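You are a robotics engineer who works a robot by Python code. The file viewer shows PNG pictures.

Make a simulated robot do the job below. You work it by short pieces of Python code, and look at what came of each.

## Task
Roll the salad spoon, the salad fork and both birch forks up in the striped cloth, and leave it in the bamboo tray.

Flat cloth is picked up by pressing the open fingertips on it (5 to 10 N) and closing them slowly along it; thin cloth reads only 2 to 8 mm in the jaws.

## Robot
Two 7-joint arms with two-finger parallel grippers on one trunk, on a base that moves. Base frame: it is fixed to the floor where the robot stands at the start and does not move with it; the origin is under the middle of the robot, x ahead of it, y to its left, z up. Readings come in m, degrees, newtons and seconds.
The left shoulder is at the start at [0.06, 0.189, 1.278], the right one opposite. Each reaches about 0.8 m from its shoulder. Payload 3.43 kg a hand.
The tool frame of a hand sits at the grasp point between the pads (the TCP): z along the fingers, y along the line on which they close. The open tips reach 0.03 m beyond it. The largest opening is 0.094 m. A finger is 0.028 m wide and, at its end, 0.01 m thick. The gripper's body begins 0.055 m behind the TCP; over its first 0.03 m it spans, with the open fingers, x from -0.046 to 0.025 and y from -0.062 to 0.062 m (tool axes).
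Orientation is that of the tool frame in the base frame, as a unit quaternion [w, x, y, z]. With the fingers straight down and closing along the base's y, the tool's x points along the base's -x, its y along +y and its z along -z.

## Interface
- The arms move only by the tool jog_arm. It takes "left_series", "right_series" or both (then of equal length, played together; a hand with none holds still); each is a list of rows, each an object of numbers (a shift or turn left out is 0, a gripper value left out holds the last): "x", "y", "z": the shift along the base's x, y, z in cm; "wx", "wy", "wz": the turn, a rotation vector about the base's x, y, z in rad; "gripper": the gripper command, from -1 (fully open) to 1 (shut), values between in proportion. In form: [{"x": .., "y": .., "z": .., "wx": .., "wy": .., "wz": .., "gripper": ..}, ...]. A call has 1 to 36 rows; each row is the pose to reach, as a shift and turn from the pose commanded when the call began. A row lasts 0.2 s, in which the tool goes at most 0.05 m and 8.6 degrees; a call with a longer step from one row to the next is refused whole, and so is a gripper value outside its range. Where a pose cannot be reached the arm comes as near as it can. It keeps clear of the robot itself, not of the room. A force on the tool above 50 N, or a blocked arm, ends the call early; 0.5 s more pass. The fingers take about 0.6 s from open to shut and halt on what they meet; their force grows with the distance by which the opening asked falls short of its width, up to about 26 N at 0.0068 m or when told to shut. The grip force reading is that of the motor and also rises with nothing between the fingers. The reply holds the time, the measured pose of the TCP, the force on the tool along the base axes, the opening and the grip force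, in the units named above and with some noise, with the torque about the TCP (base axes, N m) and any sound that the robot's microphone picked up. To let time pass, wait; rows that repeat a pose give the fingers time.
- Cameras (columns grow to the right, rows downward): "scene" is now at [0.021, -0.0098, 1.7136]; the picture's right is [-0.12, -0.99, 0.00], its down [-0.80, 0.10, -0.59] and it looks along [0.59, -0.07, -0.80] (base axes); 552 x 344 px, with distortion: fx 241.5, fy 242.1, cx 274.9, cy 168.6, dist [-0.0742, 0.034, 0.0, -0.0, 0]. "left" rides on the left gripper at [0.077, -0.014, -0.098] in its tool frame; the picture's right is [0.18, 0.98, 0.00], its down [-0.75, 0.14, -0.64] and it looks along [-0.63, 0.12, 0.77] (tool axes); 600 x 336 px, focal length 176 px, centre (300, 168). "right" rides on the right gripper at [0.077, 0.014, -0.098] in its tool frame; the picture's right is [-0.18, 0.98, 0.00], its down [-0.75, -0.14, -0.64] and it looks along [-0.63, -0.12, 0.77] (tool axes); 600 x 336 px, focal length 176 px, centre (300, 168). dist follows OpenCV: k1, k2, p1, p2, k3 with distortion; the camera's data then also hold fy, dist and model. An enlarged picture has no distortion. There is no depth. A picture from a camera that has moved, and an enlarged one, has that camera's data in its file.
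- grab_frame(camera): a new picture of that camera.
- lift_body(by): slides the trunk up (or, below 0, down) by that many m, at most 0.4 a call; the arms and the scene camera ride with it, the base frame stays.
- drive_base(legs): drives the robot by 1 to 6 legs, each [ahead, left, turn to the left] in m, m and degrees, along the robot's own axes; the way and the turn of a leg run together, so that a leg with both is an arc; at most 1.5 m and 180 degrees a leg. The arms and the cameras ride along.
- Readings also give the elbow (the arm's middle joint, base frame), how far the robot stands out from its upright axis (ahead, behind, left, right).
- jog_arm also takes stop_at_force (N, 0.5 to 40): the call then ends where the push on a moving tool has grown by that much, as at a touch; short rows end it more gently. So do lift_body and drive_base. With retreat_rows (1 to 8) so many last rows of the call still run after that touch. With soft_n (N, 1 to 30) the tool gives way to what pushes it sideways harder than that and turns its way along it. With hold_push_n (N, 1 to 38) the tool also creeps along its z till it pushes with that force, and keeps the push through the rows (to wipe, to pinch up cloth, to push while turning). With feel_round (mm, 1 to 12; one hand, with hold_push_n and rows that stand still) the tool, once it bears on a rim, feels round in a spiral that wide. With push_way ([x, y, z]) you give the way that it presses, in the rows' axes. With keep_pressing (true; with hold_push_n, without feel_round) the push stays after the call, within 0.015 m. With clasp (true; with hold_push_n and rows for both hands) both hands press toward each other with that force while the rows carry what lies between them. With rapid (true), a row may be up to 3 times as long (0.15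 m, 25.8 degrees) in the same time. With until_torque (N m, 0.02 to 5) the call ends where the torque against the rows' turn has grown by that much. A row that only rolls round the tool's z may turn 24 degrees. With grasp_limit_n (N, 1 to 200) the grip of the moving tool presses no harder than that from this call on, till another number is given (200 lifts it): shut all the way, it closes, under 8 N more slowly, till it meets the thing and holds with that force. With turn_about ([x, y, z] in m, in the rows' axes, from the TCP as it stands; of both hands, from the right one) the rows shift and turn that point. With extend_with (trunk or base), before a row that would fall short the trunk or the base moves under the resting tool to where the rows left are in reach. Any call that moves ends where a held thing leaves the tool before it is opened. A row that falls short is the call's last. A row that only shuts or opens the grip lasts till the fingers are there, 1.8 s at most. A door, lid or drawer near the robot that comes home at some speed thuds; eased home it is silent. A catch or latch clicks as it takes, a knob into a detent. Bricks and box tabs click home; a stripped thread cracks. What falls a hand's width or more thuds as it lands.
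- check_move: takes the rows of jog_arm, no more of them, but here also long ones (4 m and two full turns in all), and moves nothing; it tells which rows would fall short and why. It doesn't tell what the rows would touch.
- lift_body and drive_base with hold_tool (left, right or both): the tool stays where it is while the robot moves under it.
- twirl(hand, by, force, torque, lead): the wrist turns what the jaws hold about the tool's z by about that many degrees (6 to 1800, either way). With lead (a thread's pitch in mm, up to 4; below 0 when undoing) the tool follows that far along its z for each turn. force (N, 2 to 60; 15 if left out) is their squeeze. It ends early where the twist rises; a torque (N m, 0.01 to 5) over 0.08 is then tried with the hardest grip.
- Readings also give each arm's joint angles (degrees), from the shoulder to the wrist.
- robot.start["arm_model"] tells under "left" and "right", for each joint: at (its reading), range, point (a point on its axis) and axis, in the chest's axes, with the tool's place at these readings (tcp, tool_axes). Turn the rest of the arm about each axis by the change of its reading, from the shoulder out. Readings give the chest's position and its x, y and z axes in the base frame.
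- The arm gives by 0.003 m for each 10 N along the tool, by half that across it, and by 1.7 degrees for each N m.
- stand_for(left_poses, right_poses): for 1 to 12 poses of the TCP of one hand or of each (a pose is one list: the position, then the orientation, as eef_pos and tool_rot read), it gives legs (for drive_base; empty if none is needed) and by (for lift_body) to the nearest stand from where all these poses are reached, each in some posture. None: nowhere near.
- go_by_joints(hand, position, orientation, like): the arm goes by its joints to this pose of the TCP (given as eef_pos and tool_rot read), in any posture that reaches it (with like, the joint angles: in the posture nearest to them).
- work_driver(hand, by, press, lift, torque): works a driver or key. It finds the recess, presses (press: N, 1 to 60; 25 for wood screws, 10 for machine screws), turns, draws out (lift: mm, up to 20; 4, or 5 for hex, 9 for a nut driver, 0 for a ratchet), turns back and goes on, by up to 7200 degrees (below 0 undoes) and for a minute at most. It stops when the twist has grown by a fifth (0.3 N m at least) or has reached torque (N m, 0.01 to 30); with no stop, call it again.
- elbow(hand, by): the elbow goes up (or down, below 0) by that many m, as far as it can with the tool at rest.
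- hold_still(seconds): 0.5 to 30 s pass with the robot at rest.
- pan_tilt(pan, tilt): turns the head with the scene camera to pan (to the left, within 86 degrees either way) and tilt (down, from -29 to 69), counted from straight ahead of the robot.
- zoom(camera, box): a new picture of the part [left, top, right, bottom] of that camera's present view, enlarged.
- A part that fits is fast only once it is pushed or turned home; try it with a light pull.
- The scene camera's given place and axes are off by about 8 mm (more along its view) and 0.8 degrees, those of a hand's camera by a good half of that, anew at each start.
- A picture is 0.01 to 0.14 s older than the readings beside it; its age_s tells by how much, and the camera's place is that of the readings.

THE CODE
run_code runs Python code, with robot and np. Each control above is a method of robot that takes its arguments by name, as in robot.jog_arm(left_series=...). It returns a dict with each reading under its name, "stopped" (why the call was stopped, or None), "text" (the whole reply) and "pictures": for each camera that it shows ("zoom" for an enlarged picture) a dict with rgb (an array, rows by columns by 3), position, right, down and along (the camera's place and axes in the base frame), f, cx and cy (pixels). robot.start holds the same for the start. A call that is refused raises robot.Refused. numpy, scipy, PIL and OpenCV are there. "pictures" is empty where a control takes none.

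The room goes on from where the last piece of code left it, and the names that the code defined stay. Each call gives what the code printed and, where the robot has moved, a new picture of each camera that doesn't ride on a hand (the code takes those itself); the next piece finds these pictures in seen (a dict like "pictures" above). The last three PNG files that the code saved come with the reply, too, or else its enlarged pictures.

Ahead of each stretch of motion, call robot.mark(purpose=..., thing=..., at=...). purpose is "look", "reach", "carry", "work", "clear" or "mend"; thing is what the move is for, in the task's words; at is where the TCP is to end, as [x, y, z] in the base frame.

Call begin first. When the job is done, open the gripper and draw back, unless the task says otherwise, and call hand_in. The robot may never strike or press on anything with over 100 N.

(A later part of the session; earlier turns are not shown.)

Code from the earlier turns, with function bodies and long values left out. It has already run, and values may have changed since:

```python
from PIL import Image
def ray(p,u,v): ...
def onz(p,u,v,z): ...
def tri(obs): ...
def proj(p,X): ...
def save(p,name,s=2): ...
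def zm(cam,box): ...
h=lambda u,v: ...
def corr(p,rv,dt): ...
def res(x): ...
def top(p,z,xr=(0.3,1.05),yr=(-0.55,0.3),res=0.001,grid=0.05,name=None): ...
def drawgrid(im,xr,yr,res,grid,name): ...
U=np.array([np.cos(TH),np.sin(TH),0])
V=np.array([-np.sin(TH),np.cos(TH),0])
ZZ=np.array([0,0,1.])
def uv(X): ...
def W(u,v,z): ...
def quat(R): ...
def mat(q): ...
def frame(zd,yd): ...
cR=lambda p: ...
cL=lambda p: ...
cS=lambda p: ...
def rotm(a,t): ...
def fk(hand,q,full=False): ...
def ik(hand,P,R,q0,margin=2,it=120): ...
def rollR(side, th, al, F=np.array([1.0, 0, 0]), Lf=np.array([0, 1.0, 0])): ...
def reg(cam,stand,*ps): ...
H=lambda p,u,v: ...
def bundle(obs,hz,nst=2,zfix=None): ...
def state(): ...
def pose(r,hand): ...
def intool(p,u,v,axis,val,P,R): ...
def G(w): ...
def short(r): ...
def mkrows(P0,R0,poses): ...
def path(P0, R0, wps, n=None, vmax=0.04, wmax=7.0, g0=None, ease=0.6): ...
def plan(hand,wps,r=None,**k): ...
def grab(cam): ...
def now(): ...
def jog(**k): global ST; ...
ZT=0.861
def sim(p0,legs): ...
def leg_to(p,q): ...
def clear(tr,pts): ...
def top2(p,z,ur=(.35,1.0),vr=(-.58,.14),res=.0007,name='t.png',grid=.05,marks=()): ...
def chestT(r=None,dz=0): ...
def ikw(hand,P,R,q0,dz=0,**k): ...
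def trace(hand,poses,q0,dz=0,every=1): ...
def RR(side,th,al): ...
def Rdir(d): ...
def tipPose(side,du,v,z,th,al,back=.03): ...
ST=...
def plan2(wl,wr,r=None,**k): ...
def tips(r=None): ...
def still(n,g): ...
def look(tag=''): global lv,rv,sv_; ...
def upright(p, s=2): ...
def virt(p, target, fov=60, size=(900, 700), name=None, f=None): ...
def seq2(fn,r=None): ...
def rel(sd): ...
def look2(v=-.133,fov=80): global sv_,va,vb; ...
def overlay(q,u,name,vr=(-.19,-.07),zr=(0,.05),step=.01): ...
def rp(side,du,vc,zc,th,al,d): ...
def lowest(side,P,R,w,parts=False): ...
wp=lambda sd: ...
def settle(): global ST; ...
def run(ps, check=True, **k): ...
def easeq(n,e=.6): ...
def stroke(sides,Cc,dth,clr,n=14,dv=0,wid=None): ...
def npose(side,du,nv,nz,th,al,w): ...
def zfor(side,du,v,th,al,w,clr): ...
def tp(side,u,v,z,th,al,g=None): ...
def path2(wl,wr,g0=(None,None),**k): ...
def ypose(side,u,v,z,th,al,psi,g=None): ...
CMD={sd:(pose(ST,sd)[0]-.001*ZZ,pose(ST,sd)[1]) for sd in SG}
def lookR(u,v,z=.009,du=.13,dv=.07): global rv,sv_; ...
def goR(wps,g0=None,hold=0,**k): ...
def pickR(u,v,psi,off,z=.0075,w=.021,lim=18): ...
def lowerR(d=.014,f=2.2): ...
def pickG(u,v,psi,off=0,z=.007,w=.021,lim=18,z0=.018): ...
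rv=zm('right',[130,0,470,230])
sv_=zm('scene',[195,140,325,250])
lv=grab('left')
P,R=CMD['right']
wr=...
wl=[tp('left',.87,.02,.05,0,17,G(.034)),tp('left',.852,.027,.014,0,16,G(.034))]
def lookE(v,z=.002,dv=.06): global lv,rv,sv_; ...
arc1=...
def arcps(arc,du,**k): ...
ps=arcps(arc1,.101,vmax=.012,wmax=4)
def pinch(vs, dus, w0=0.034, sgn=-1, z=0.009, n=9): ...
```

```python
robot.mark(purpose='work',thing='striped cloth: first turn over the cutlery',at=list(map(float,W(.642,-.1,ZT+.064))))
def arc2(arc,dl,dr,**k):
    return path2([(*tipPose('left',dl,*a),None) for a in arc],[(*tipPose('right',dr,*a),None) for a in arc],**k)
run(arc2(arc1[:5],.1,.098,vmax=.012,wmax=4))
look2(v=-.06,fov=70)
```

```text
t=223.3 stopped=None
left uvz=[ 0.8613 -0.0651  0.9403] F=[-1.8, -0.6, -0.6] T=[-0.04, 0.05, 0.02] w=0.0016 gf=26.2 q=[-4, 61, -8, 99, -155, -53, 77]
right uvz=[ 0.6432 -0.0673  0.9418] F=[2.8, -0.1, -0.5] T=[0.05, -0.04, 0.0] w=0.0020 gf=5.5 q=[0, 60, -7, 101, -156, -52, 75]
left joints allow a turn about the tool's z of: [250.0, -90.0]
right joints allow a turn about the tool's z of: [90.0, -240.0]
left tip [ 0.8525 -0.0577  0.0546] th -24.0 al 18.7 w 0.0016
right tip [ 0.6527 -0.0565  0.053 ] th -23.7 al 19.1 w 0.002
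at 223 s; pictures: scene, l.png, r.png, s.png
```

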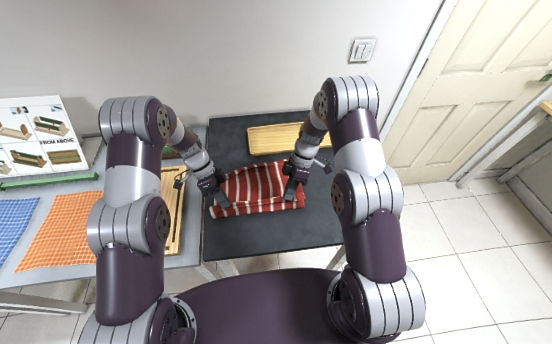

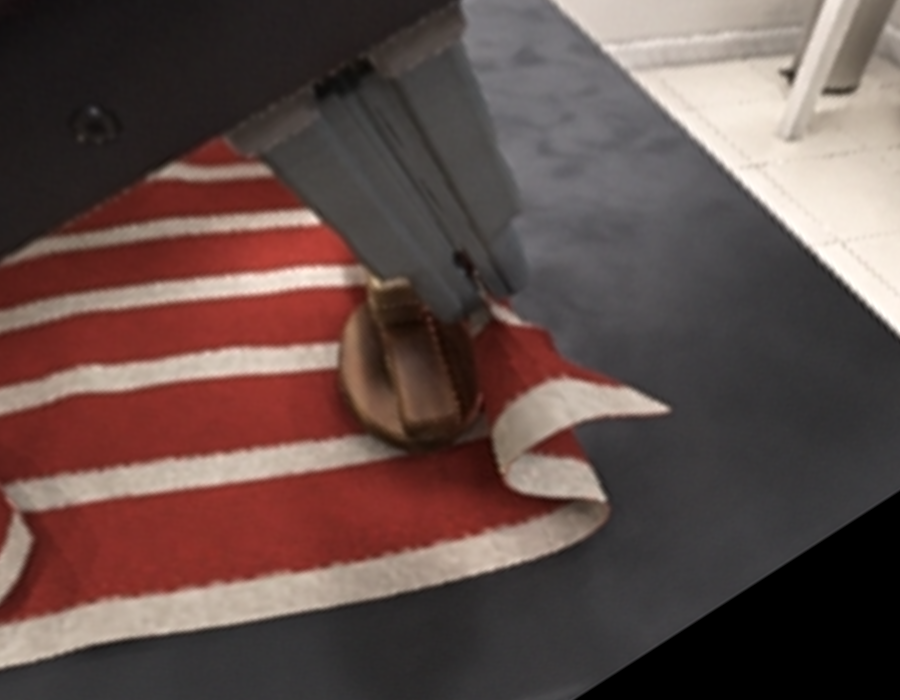

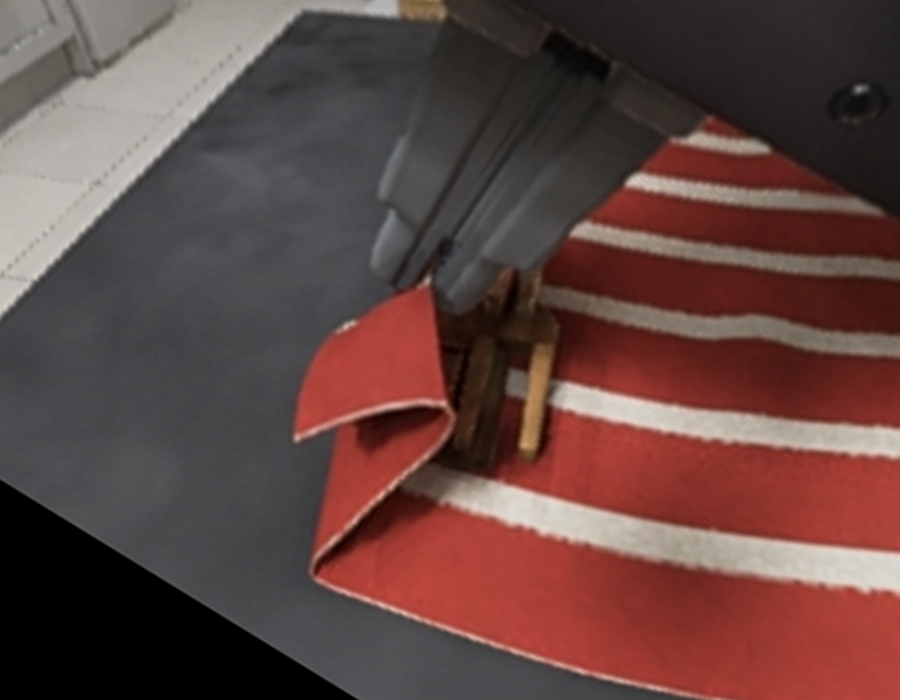

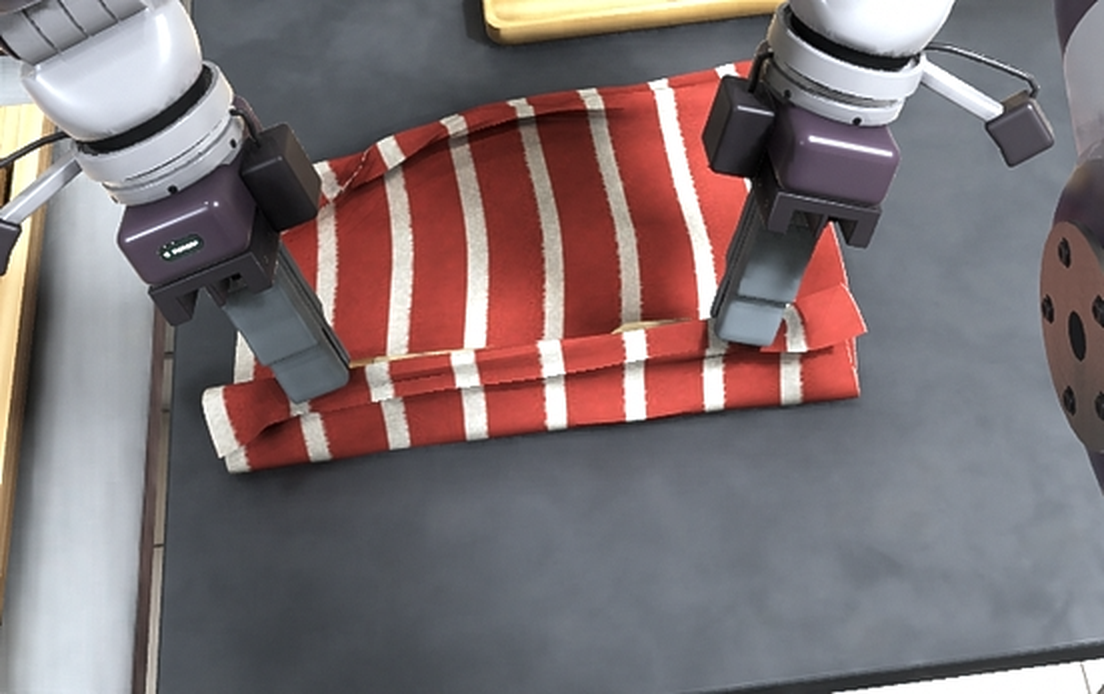

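```python
top2(cS(sv_),ZT+.006,ur=(.56,.95),vr=(-.2,.02),res=.00035,name='t.png',grid=.01)
a=top2(cL(zm('left',[130,0,470,230])),ZT+.004,ur=(.76,.94),vr=(-.14,0),res=.0003,name=None,grid=.01)
b=top2(cR(zm('right',[130,0,470,230])),ZT+.004,ur=(.565,.745),vr=(-.14,0),res=.0003,name=None,grid=.01)
Image.fromarray(np.hstack([np.array(a),np.array(b)])).save('a.png')
```

```text
at 223 s; pictures: t.png, a.png
```

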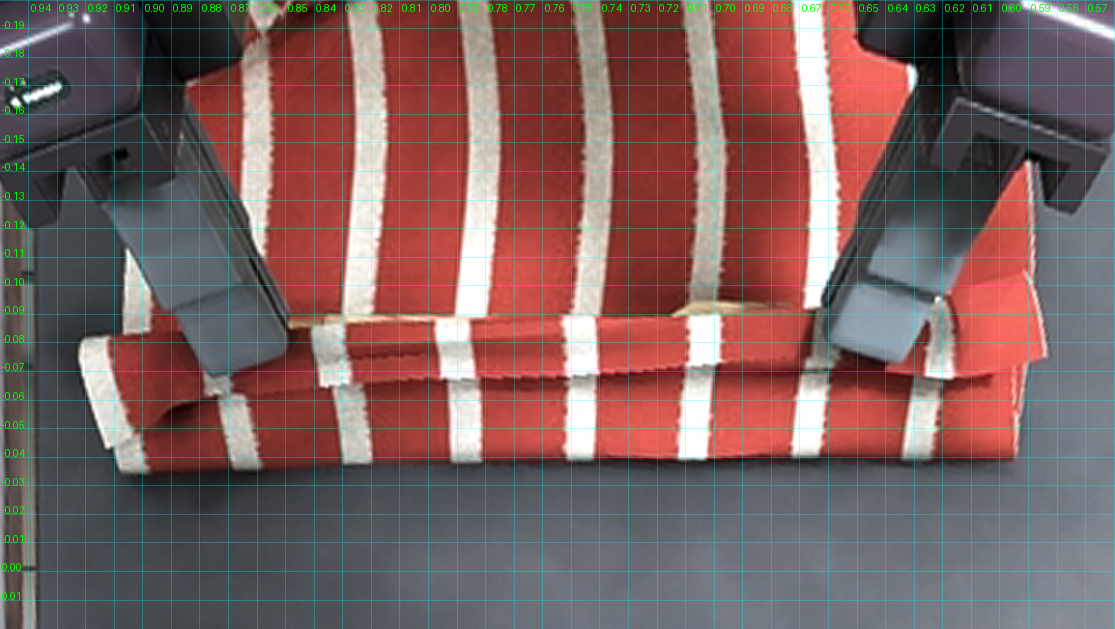

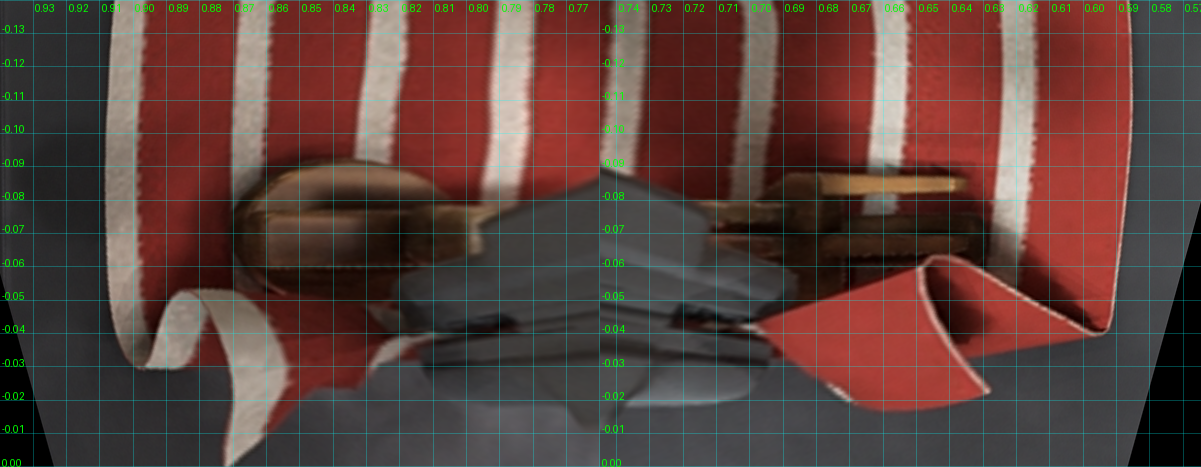

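```python
arcb=[(-.073,.055,-31,20),(-.087,.046,-38,21),(-.094,.036,-44,22)]
ps=arc2(arcb,.1,.098,vmax=.009,wmax=4)
print(robot.check_move(**{sd+'_series':mkrows(*CMD[sd],p) for sd,p in ps.items()})['text'])
print(lowest('left',*ps['left'][-1][:2],.003,parts=True))
if run(ps):
    look2(v=-.08,fov=70)
```

```text
every row is in reach
(np.float64(0.02616711229527946), np.float64(0.05469525867632152))
t=225.5 stopped=None
left uvz=[ 0.8634 -0.113   0.9137] F=[-1.2, 0.0, 0.4] T=[-0.02, 0.04, 0.0] w=0.0016 gf=25.5 q=[-2, 89, -14, 58, -157, -90, 91]
right uvz=[ 0.642  -0.1156  0.9136] F=[0.5, 0.9, -0.4] T=[-0.03, -0.03, -0.06] w=0.0020 gf=5.3 q=[2, 87, -13, 61, -159, -89, 89]
left joints allow a turn about the tool's z of: [260.0, -80.0]
right joints allow a turn about the tool's z of: [80.0, -260.0]
left tip [ 0.8514 -0.0958  0.0323] th -44.0 al 21.9 w 0.0016
right tip [ 0.6543 -0.0941  0.0295] th -43.8 al 21.7 w 0.002
at 226 s; pictures: scene, l.png, r.png, s.png
```

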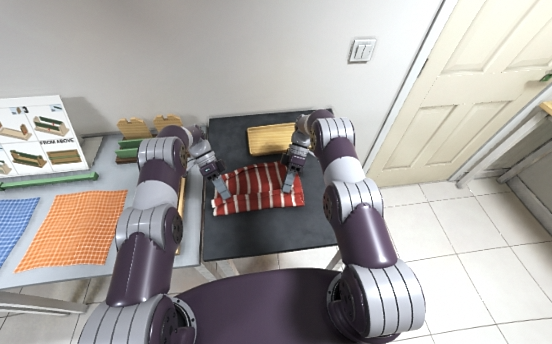

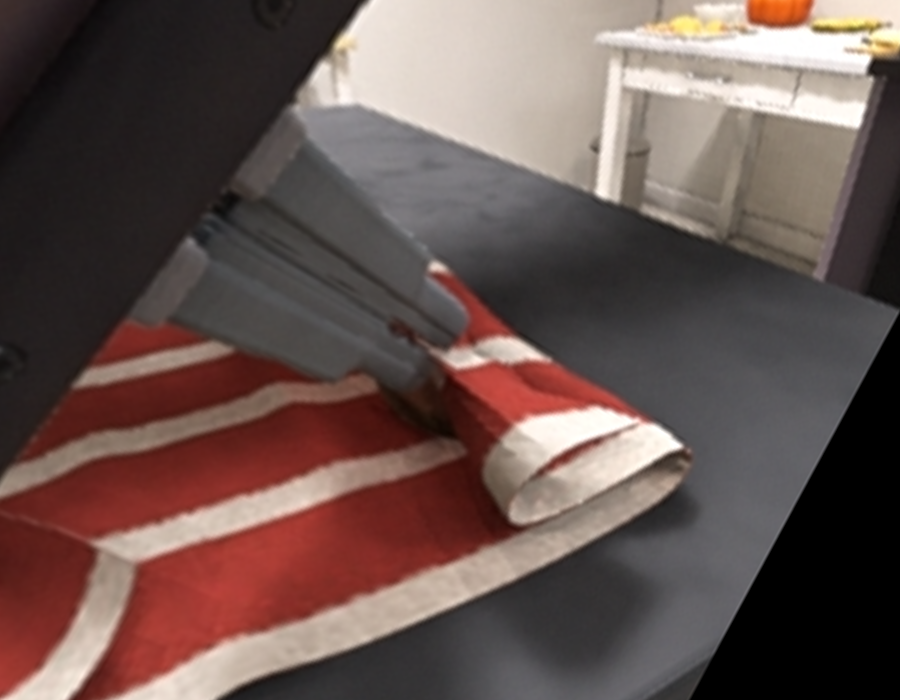

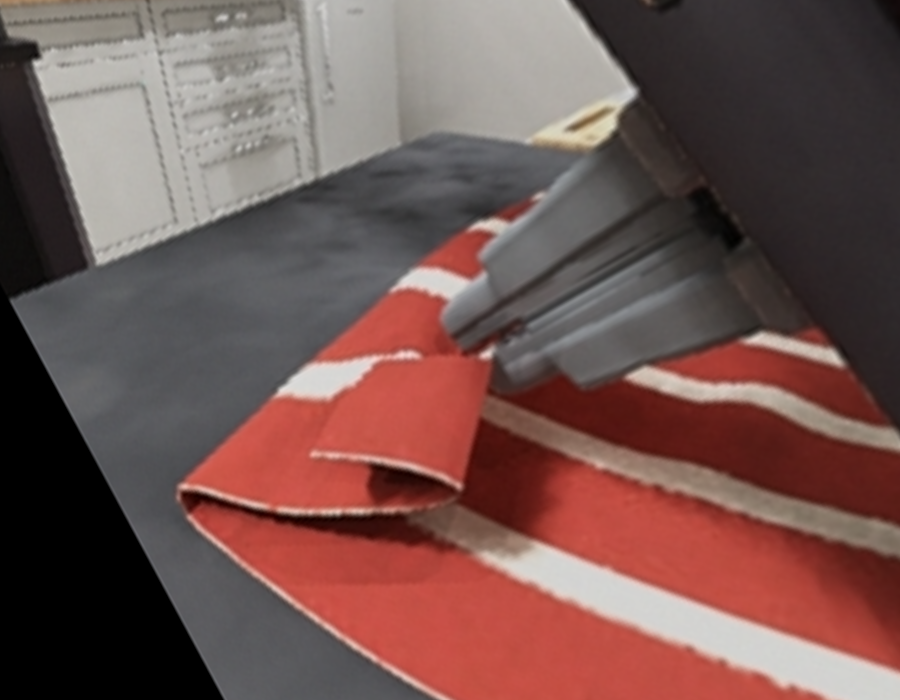

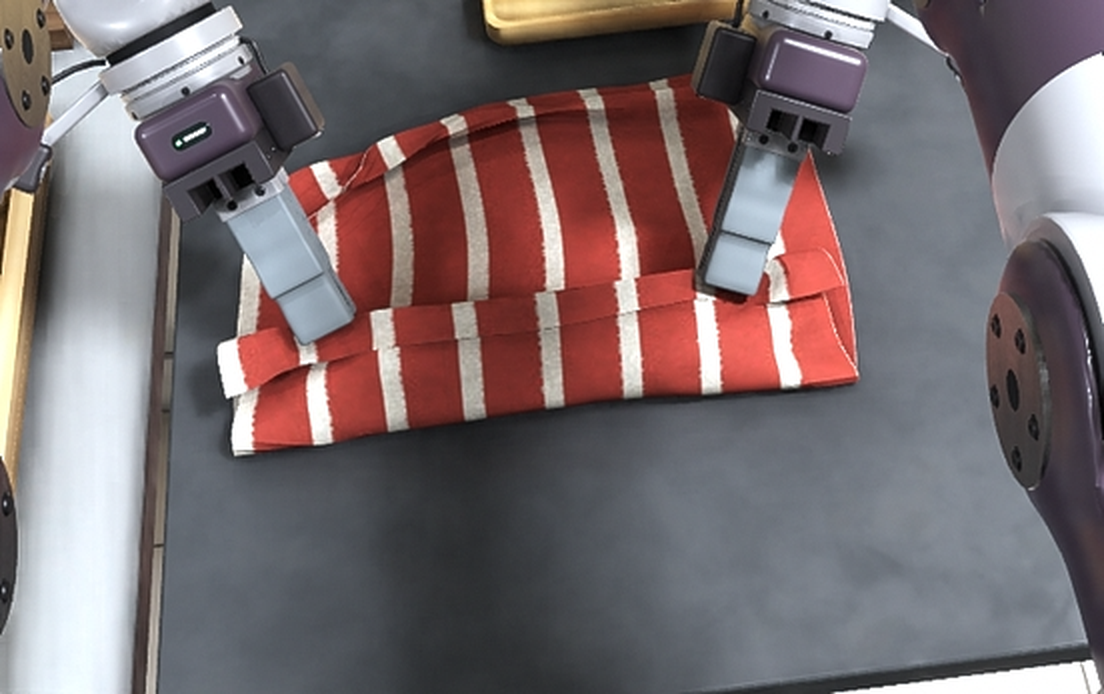

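```python
robot.mark(purpose='clear',thing='striped cloth: first turn',at=list(map(float,W(.642,-.15,ZT+.07))))
def both(wps,dl=.1,dr=.098,g0=(None,None),**k):
    return path2([(*tipPose('left',dl,*a[:4]),a[4]) for a in wps],[(*tipPose('right',dr,*a[:4]),a[4]) for a in wps],g0=g0,**k)
ps={sd:[(*tipPose(sd,du,v,z,th,22),g) for v,z,th,g in[(-.096,.032,-44,1),(-.098,.028,-44,1),(-.099,.027,-44,G(.012)),(-.099,.028,-44,G(.02)),(-.100,.029,-44,G(.022))]] for sd,du in(('left',.1),('right',.098))}
run(ps)
ps=both([(-.115,.035,-38,21,G(.022)),(-.135,.042,-22,19,G(.026)),(-.148,.04,-5,17,G(.03))],g0=(G(.022),)*2,vmax=.012,wmax=6)
run(ps)
look2(v=-.1,fov=80)
```

```text
t=228.1 stopped=None
left uvz=[ 0.8625 -0.1192  0.9065] F=[1.3, 0.0, -0.3] T=[0.02, -0.04, 0.01] w=0.0215 gf=0.0 q=[-2, 91, -14, 55, -157, -92, 91]
right uvz=[ 0.6422 -0.1197  0.907 ] F=[-0.9, -0.6, -0.5] T=[0.0, 0.0, 0.0] w=0.0226 gf=0.0 q=[2, 89, -13, 58, -159, -90, 90]
left joints allow a turn about the tool's z of: [260.0, -80.0]
right joints allow a turn about the tool's z of: [80.0, -260.0]
left tip [ 0.8521 -0.1016  0.0248] th -43.8 al 22.0 w 0.0215
right tip [ 0.6537 -0.1016  0.0241] th -43.6 al 21.9 w 0.0226
t=230.3 stopped=None
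left uvz=[ 0.8625 -0.1479  0.9258] F=[0.1, 0.0, 0.2] T=[0.03, 0.0, 0.0] w=0.0305 gf=0.1 q=[-4, 63, -7, 93, -152, -39, 71]
right uvz=[ 0.6445 -0.153   0.9274] F=[0.6, -0.4, 0.3] T=[0.0, 0.01, -0.04] w=0.0302 gf=0.1 q=[-1, 61, -6, 94, -152, -39, 69]
left joints allow a turn about the tool's z of: [240.0, -100.0]
right joints allow a turn about the tool's z of: [100.0, -240.0]
left tip [ 0.8527 -0.1475  0.0375] th -5.1 al 16.8 w 0.0305
right tip [ 0.6538 -0.1493  0.0376] th -4.9 al 17.1 w 0.0302
at 230 s; pictures: scene, l.png, r.png, s.png
```

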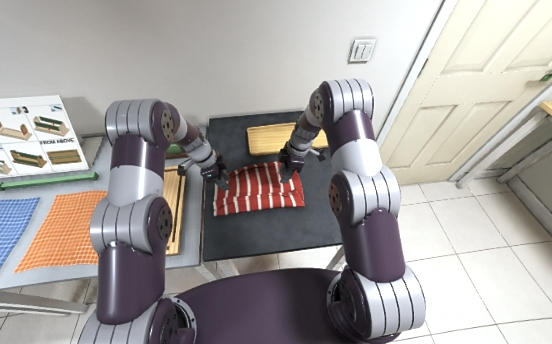

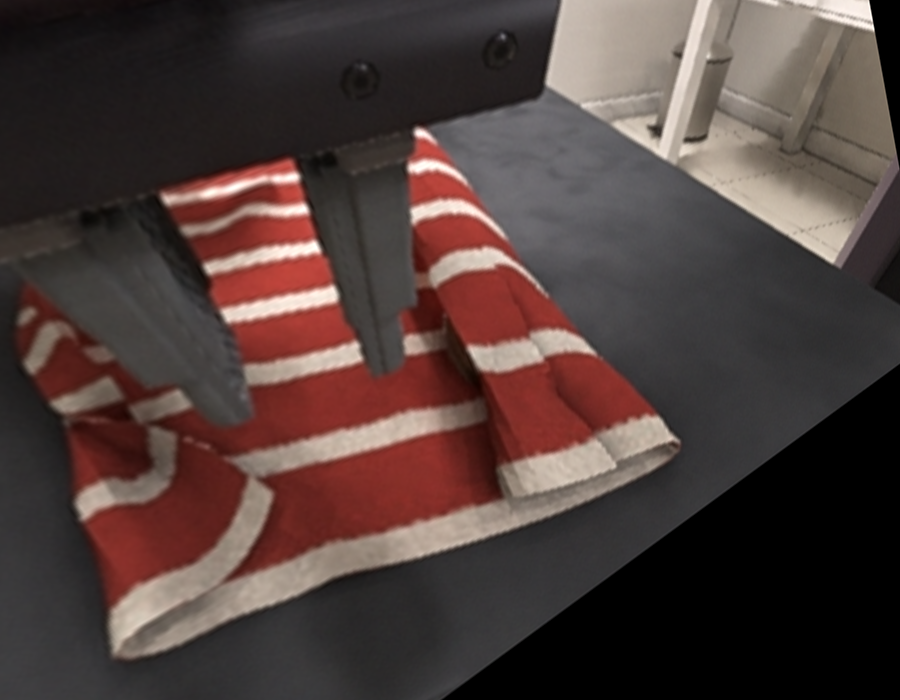

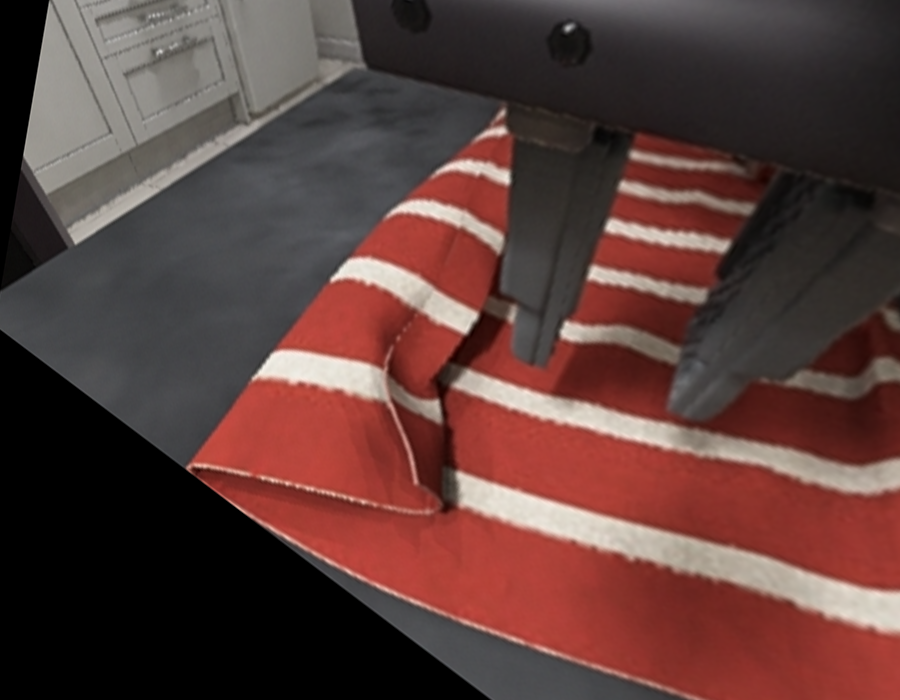

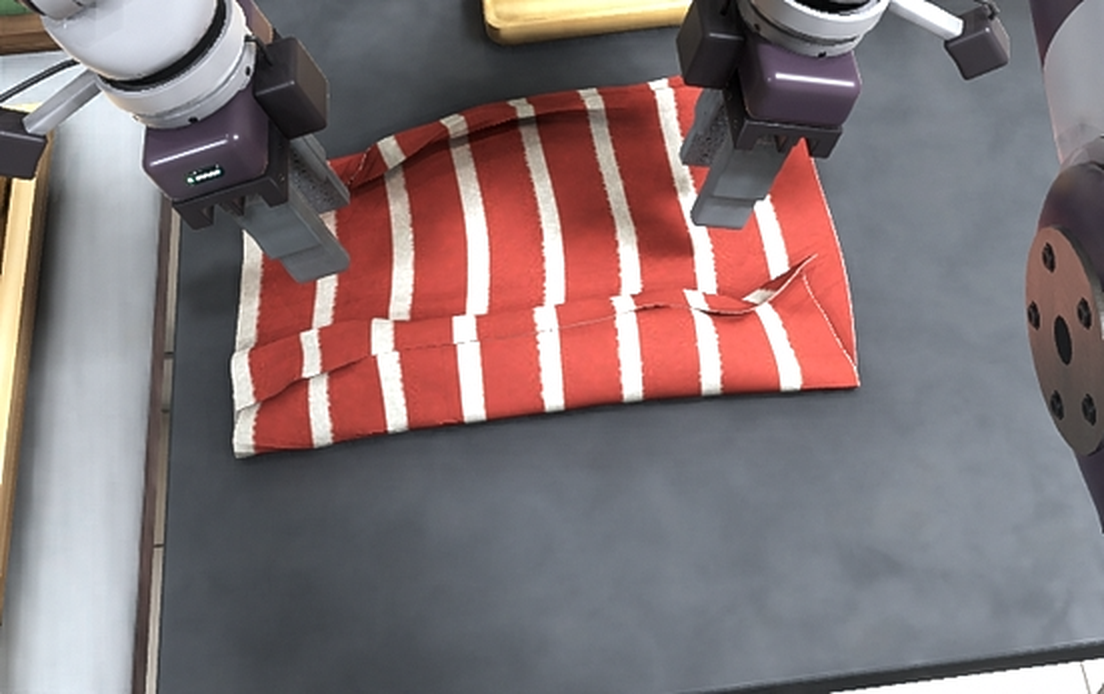

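```python
p=zm('scene',[100,100,260,220]);save(p,'s.png')
top2(cS(seen['scene']) if False else cS(p),ZT,ur=(.8,1.3),vr=(-.56,0),res=.0006,name='t.png',grid=.05)
a=top2(cL(grab('left')),ZT+.004,ur=(.76,.94),vr=(-.3,-.08),res=.0003,name=None,grid=.01)
b=top2(cR(grab('right')),ZT+.004,ur=(.565,.745),vr=(-.3,-.08),res=.0003,name=None,grid=.01)
Image.fromarray(np.hstack([np.array(a),np.array(b)])).save('a.png')
for v in(-.15,-.25):
    P,R=tipPose('left',.123,v,.009,0,16);print(uv(P+R@[.085,-.014,-.108])-[0,0,ZT])
```

```text
[ 0.9947 -0.136   0.1182]
[ 0.9947 -0.236   0.1182]
at 230 s; pictures: s.png, t.png, a.png
```

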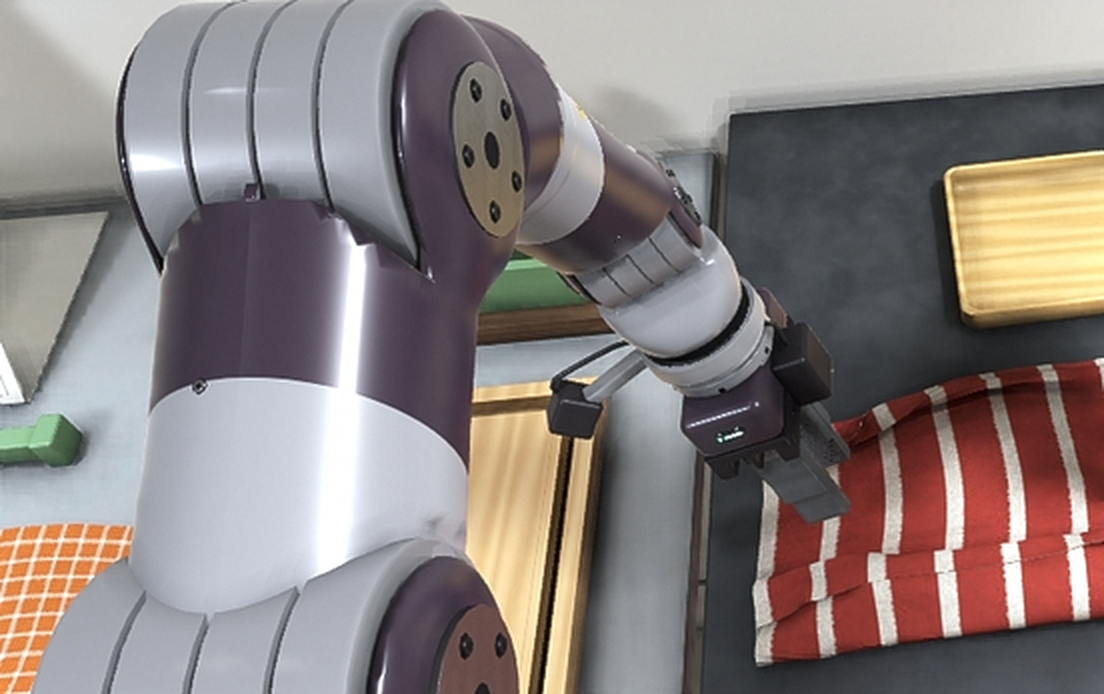

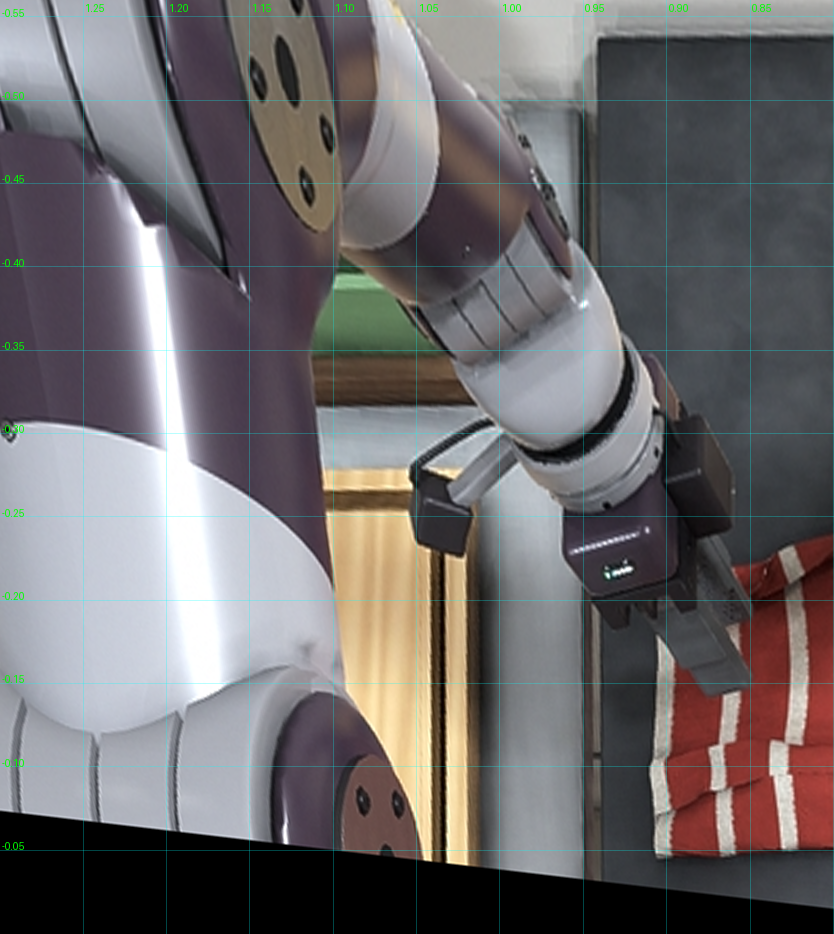

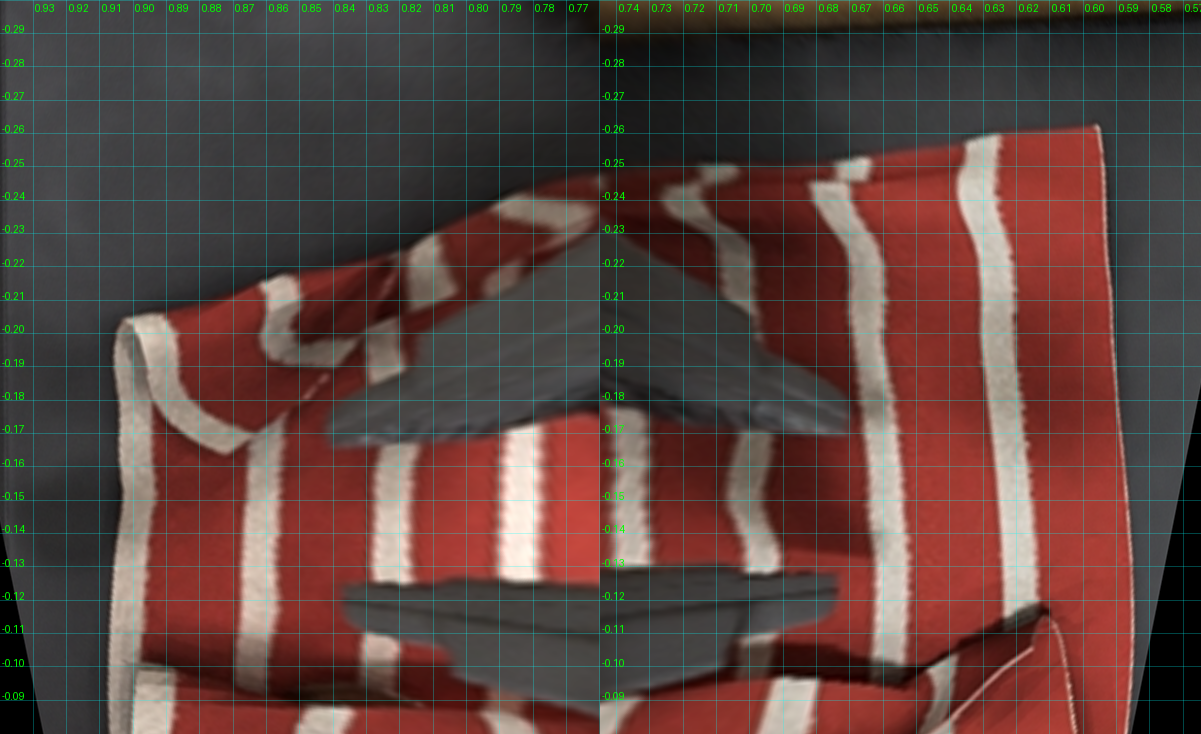

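```python
robot.mark(purpose='work',thing='striped cloth: smooth the far corner',at=list(map(float,W(.878,-.255,ZT+.038))))
wl=[tp('left',.868,-.138,.02,0,16,G(.024)),tp('left',.872,-.143,.0105,0,16,G(.024)),tp('left',.872,-.17,.0092,0,16,G(.026)),tp('left',.872,-.22,.0092,0,16,G(.032)),tp('left',.872,-.262,.0092,0,16,G(.034))]
wr=[tp('right',.652,-.2,.034,0,16,G(.034)),tp('right',.65,-.232,.02,0,16,G(.034))]
ps=path2(wl,wr,g0=(G(.03),G(.03)),vmax=.012)
run(ps)
lookE(-.23,dv=.07)
```

```text
t=234.0 stopped=None
left uvz=[ 0.8824 -0.2606  0.8965] F=[0.3, 0.0, 0.3] T=[0.02, -0.02, 0.01] w=0.0338 gf=0.0 q=[-2, 85, -13, 56, -160, -54, 79]
right uvz=[ 0.6413 -0.2322  0.9072] F=[0.7, -0.2, 0.0] T=[0.0, 0.01, -0.01] w=0.0341 gf=0.1 q=[0, 74, -10, 72, -157, -45, 74]
left joints allow a turn about the tool's z of: [250.0, -90.0]
right joints allow a turn about the tool's z of: [90.0, -240.0]
left tip [ 0.8728 -0.2612  0.0076] th -0.1 al 15.9 w 0.0338
right tip [ 0.6488 -0.2331  0.0174] th 0.2 al 16.0 w 0.0341
at 234 s; pictures: scene, s.png, a.png
```

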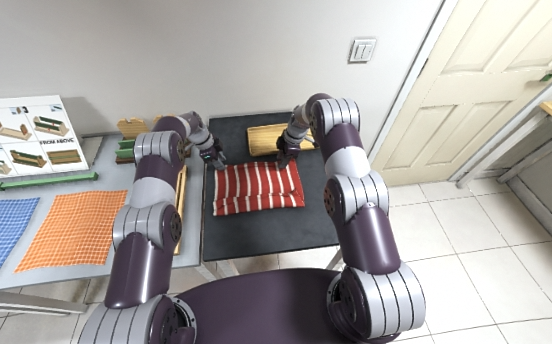

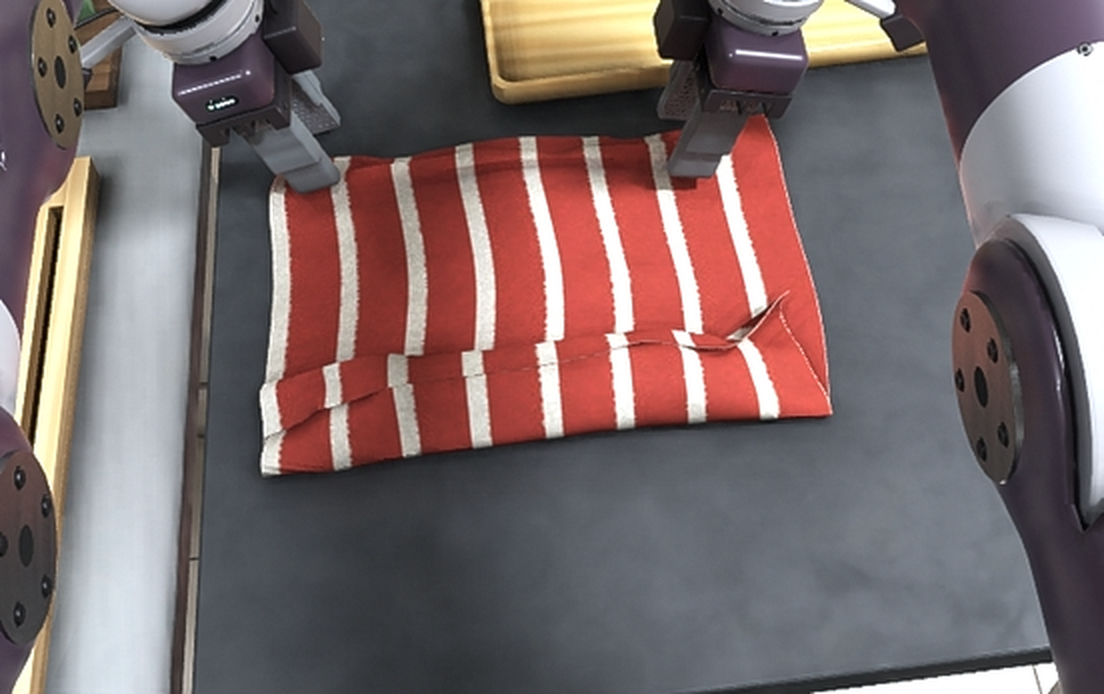

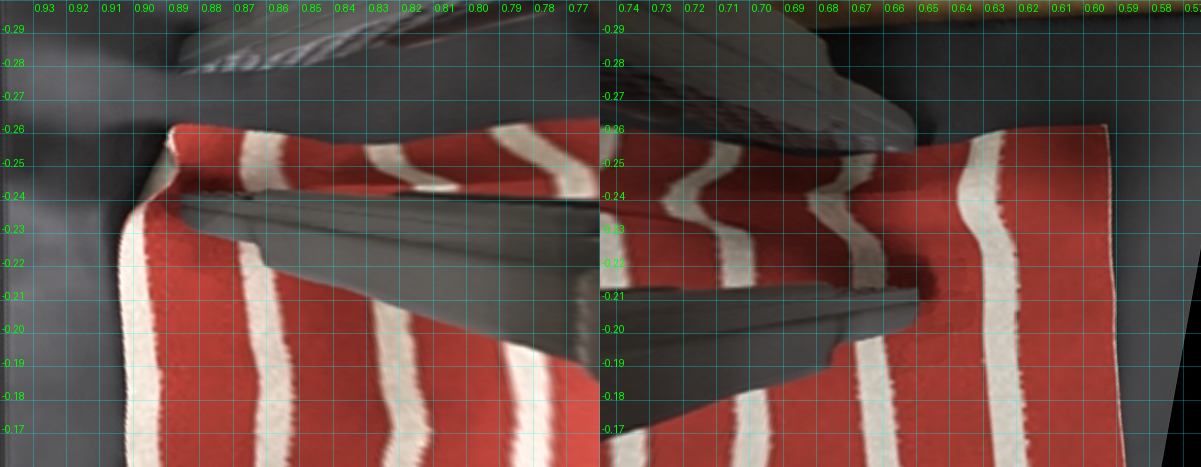

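```python
robot.mark(purpose='reach',thing='far edge of the striped cloth',at=list(map(float,W(.642,-.22,ZT+.034))))
wl=[tp('left',.868,-.258,.02,0,16,G(.034)),tp('left',.856,-.24,.022,0,16,G(.034)),tp('left',.852,-.2345,.013,0,16,G(.034))]
wr=[tp('right',.651,-.2325,.014,0,16,G(.034))]
run(path2(wl,wr,g0=(G(.034),)*2,vmax=.012))
pinch({'left':-.2345,'right':-.2325},{'left':.1,'right':.1},sgn=1,z=.01)
look2(v=-.22,fov=70)
```

```text
t=235.5 stopped=None
left uvz=[ 0.8637 -0.2334  0.8998] F=[0.1, -0.2, -0.5] T=[0.0, 0.01, -0.01] w=0.0338 gf=0.0 q=[-4, 78, -11, 68, -158, -46, 78]
right uvz=[ 0.6427 -0.2338  0.9009] F=[0.1, 0.7, -0.1] T=[-0.02, 0.03, -0.02] w=0.0341 gf=0.1 q=[0, 76, -10, 71, -157, -45, 74]
left joints allow a turn about the tool's z of: [250.0, -90.0]
right joints allow a turn about the tool's z of: [90.0, -240.0]
left tip [ 0.8527 -0.2341  0.0124] th -0.0 al 15.9 w 0.0338
right tip [ 0.6488 -0.2332  0.0108] th 0.1 al 16.0 w 0.0341
t=243.8 stopped=None
left uvz=[ 0.8633 -0.2218  0.8926] F=[-1.0, -2.1, 8.6] T=[-0.03, -0.02, -0.01] w=0.0019 gf=8.0 q=[-4, 76, -9, 72, -156, -43, 75]
right uvz=[ 0.6421 -0.2197  0.8935] F=[0.2, -0.4, 5.5] T=[-0.08, 0.04, -0.01] w=0.0063 gf=13.2 q=[-1, 74, -8, 75, -156, -41, 73]
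left joints allow a turn about the tool's z of: [240.0, -90.0]
right joints allow a turn about the tool's z of: [100.0, -240.0]
left tip [ 0.852  -0.2233  0.0058] th 0.2 al 16.1 w 0.0019
right tip [ 0.6511 -0.2199  0.0044] th 0.3 al 15.8 w 0.0063
at 244 s; pictures: scene, l.png, r.png, s.png
```

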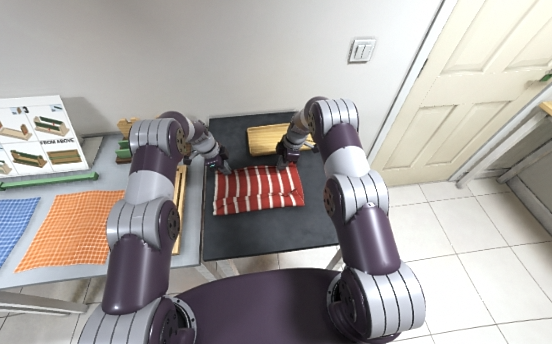

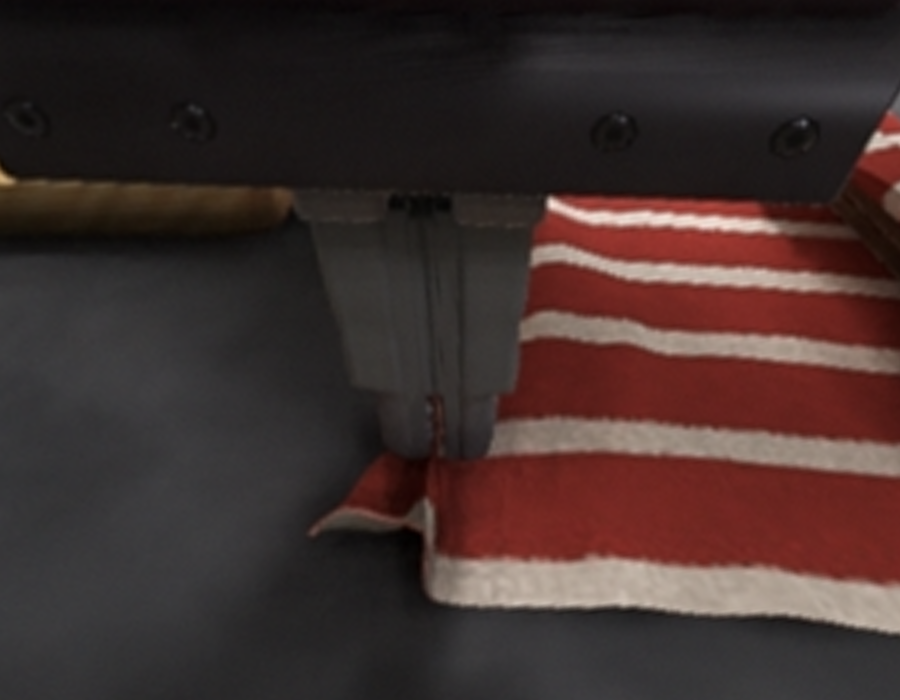

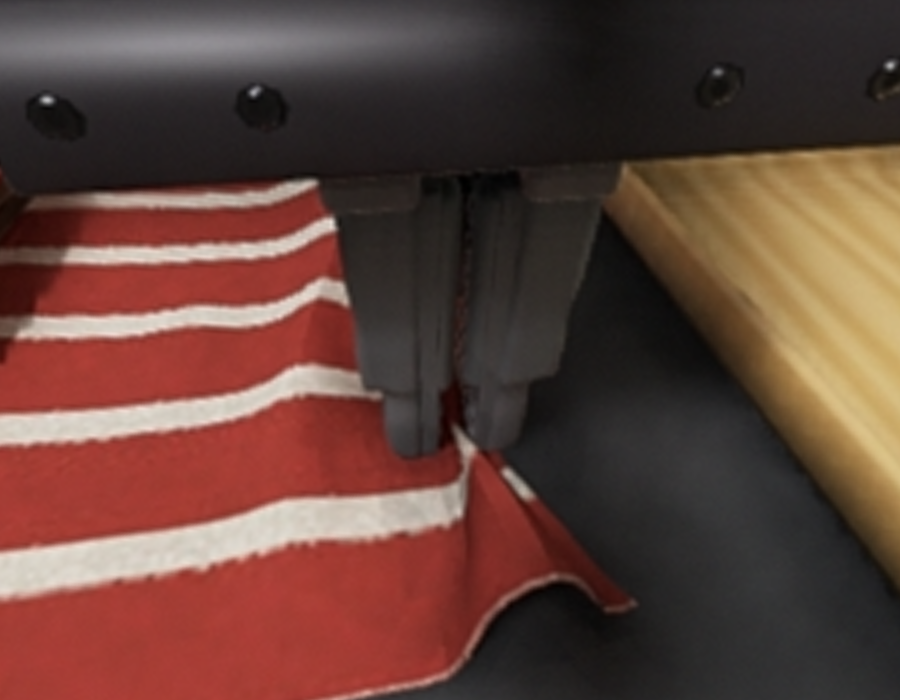

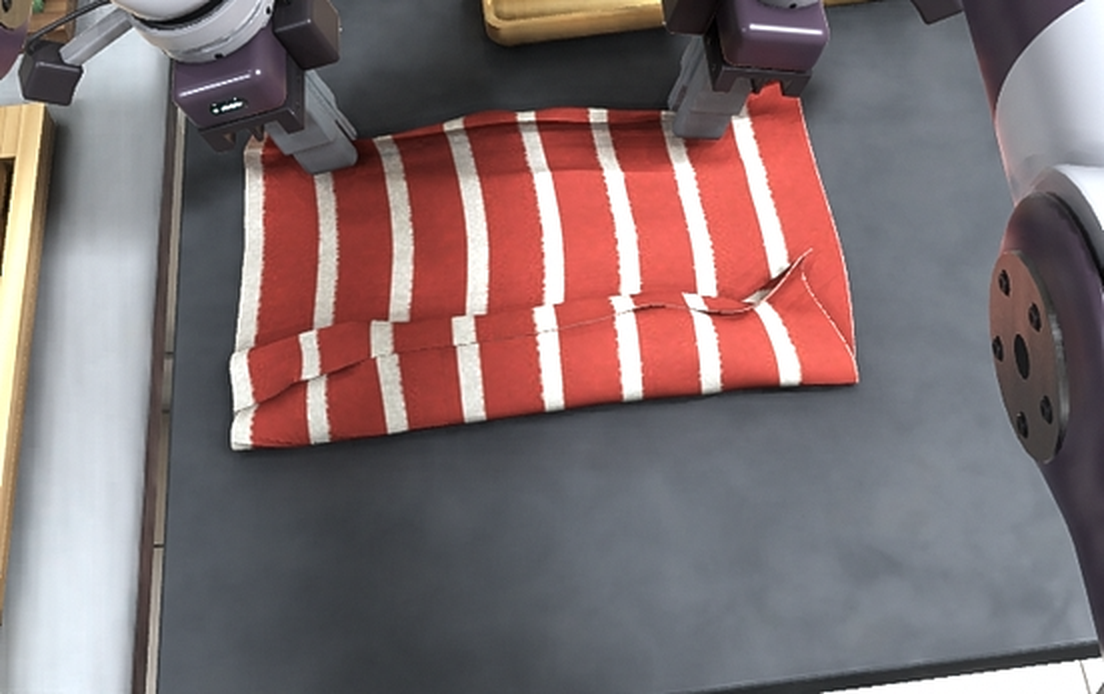

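```python
robot.mark(purpose='work',thing='striped cloth: second turn round the cutlery',at=list(map(float,W(.642,.025,ZT+.036))))
arcA=[(-.217,.016,1,16),(-.207,.036,3,16),(-.189,.072,8,17),(-.152,.105,15,18),(-.093,.12,22,19),(-.049,.111,28,20)]
arcB=[(-.021,.094,34,21),(-.002,.065,40,22),(.003,.037,45,23),(.001,.018,48,24)]
ps=arc2(arcA+arcB,.1,.1,vmax=.02,wmax=4)
print(len(ps['left']),robot.check_move(**{sd+'_series':mkrows(*CMD[sd],p) for sd,p in ps.items()})['text'])
print(lowest('left',*ps['left'][-1][:2],.003,parts=True))
run(arc2(arcA,.1,.1,vmax=.018,wmax=4))
look2(v=-.07,fov=80)
```

```text
21 left hand would fall short: row 20, 21 (row 20: the arm would meet the robot's body; short by 0.006 m and 1.0 degrees; the last pose is in reach with the trunk moved by 0.05 m; with extend_with the robot looks for a place from which the rows are in reach)
right hand would fall short: row 19, 20, 21 (row 19: the arm would meet the robot's body; short by 0.01 m and 2.0 degrees; the last pose is in reach with the trunk moved by 0.05 m; with extend_with the robot looks for a place from which the rows are in reach)
(np.float64(0.007674204918648564), np.float64(0.029713388649021066))
t=247.6 stopped=None
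left uvz=[ 0.864  -0.0315  0.9908] F=[-2.3, 0.1, 0.6] T=[-0.02, 0.02, 0.01] w=0.0019 gf=7.5 q=[-5, 1, 53, 114, -47, -25, -42]
right uvz=[ 0.6419 -0.0349  0.9922] F=[1.4, 1.1, -0.2] T=[0.0, 0.0, 0.01] w=0.0018 gf=26.4 q=[1, 4, 48, 119, -49, -27, -45]
left joints allow a turn about the tool's z of: [150.0, -230.0]
right joints allow a turn about the tool's z of: [230.0, -150.0]
left tip [ 0.8529 -0.0447  0.1077] th 27.8 al 19.8 w 0.0019
right tip [ 0.651  -0.0466  0.1067] th 27.9 al 20.1 w 0.0018
at 248 s; pictures: scene, l.png, r.png, s.png
```

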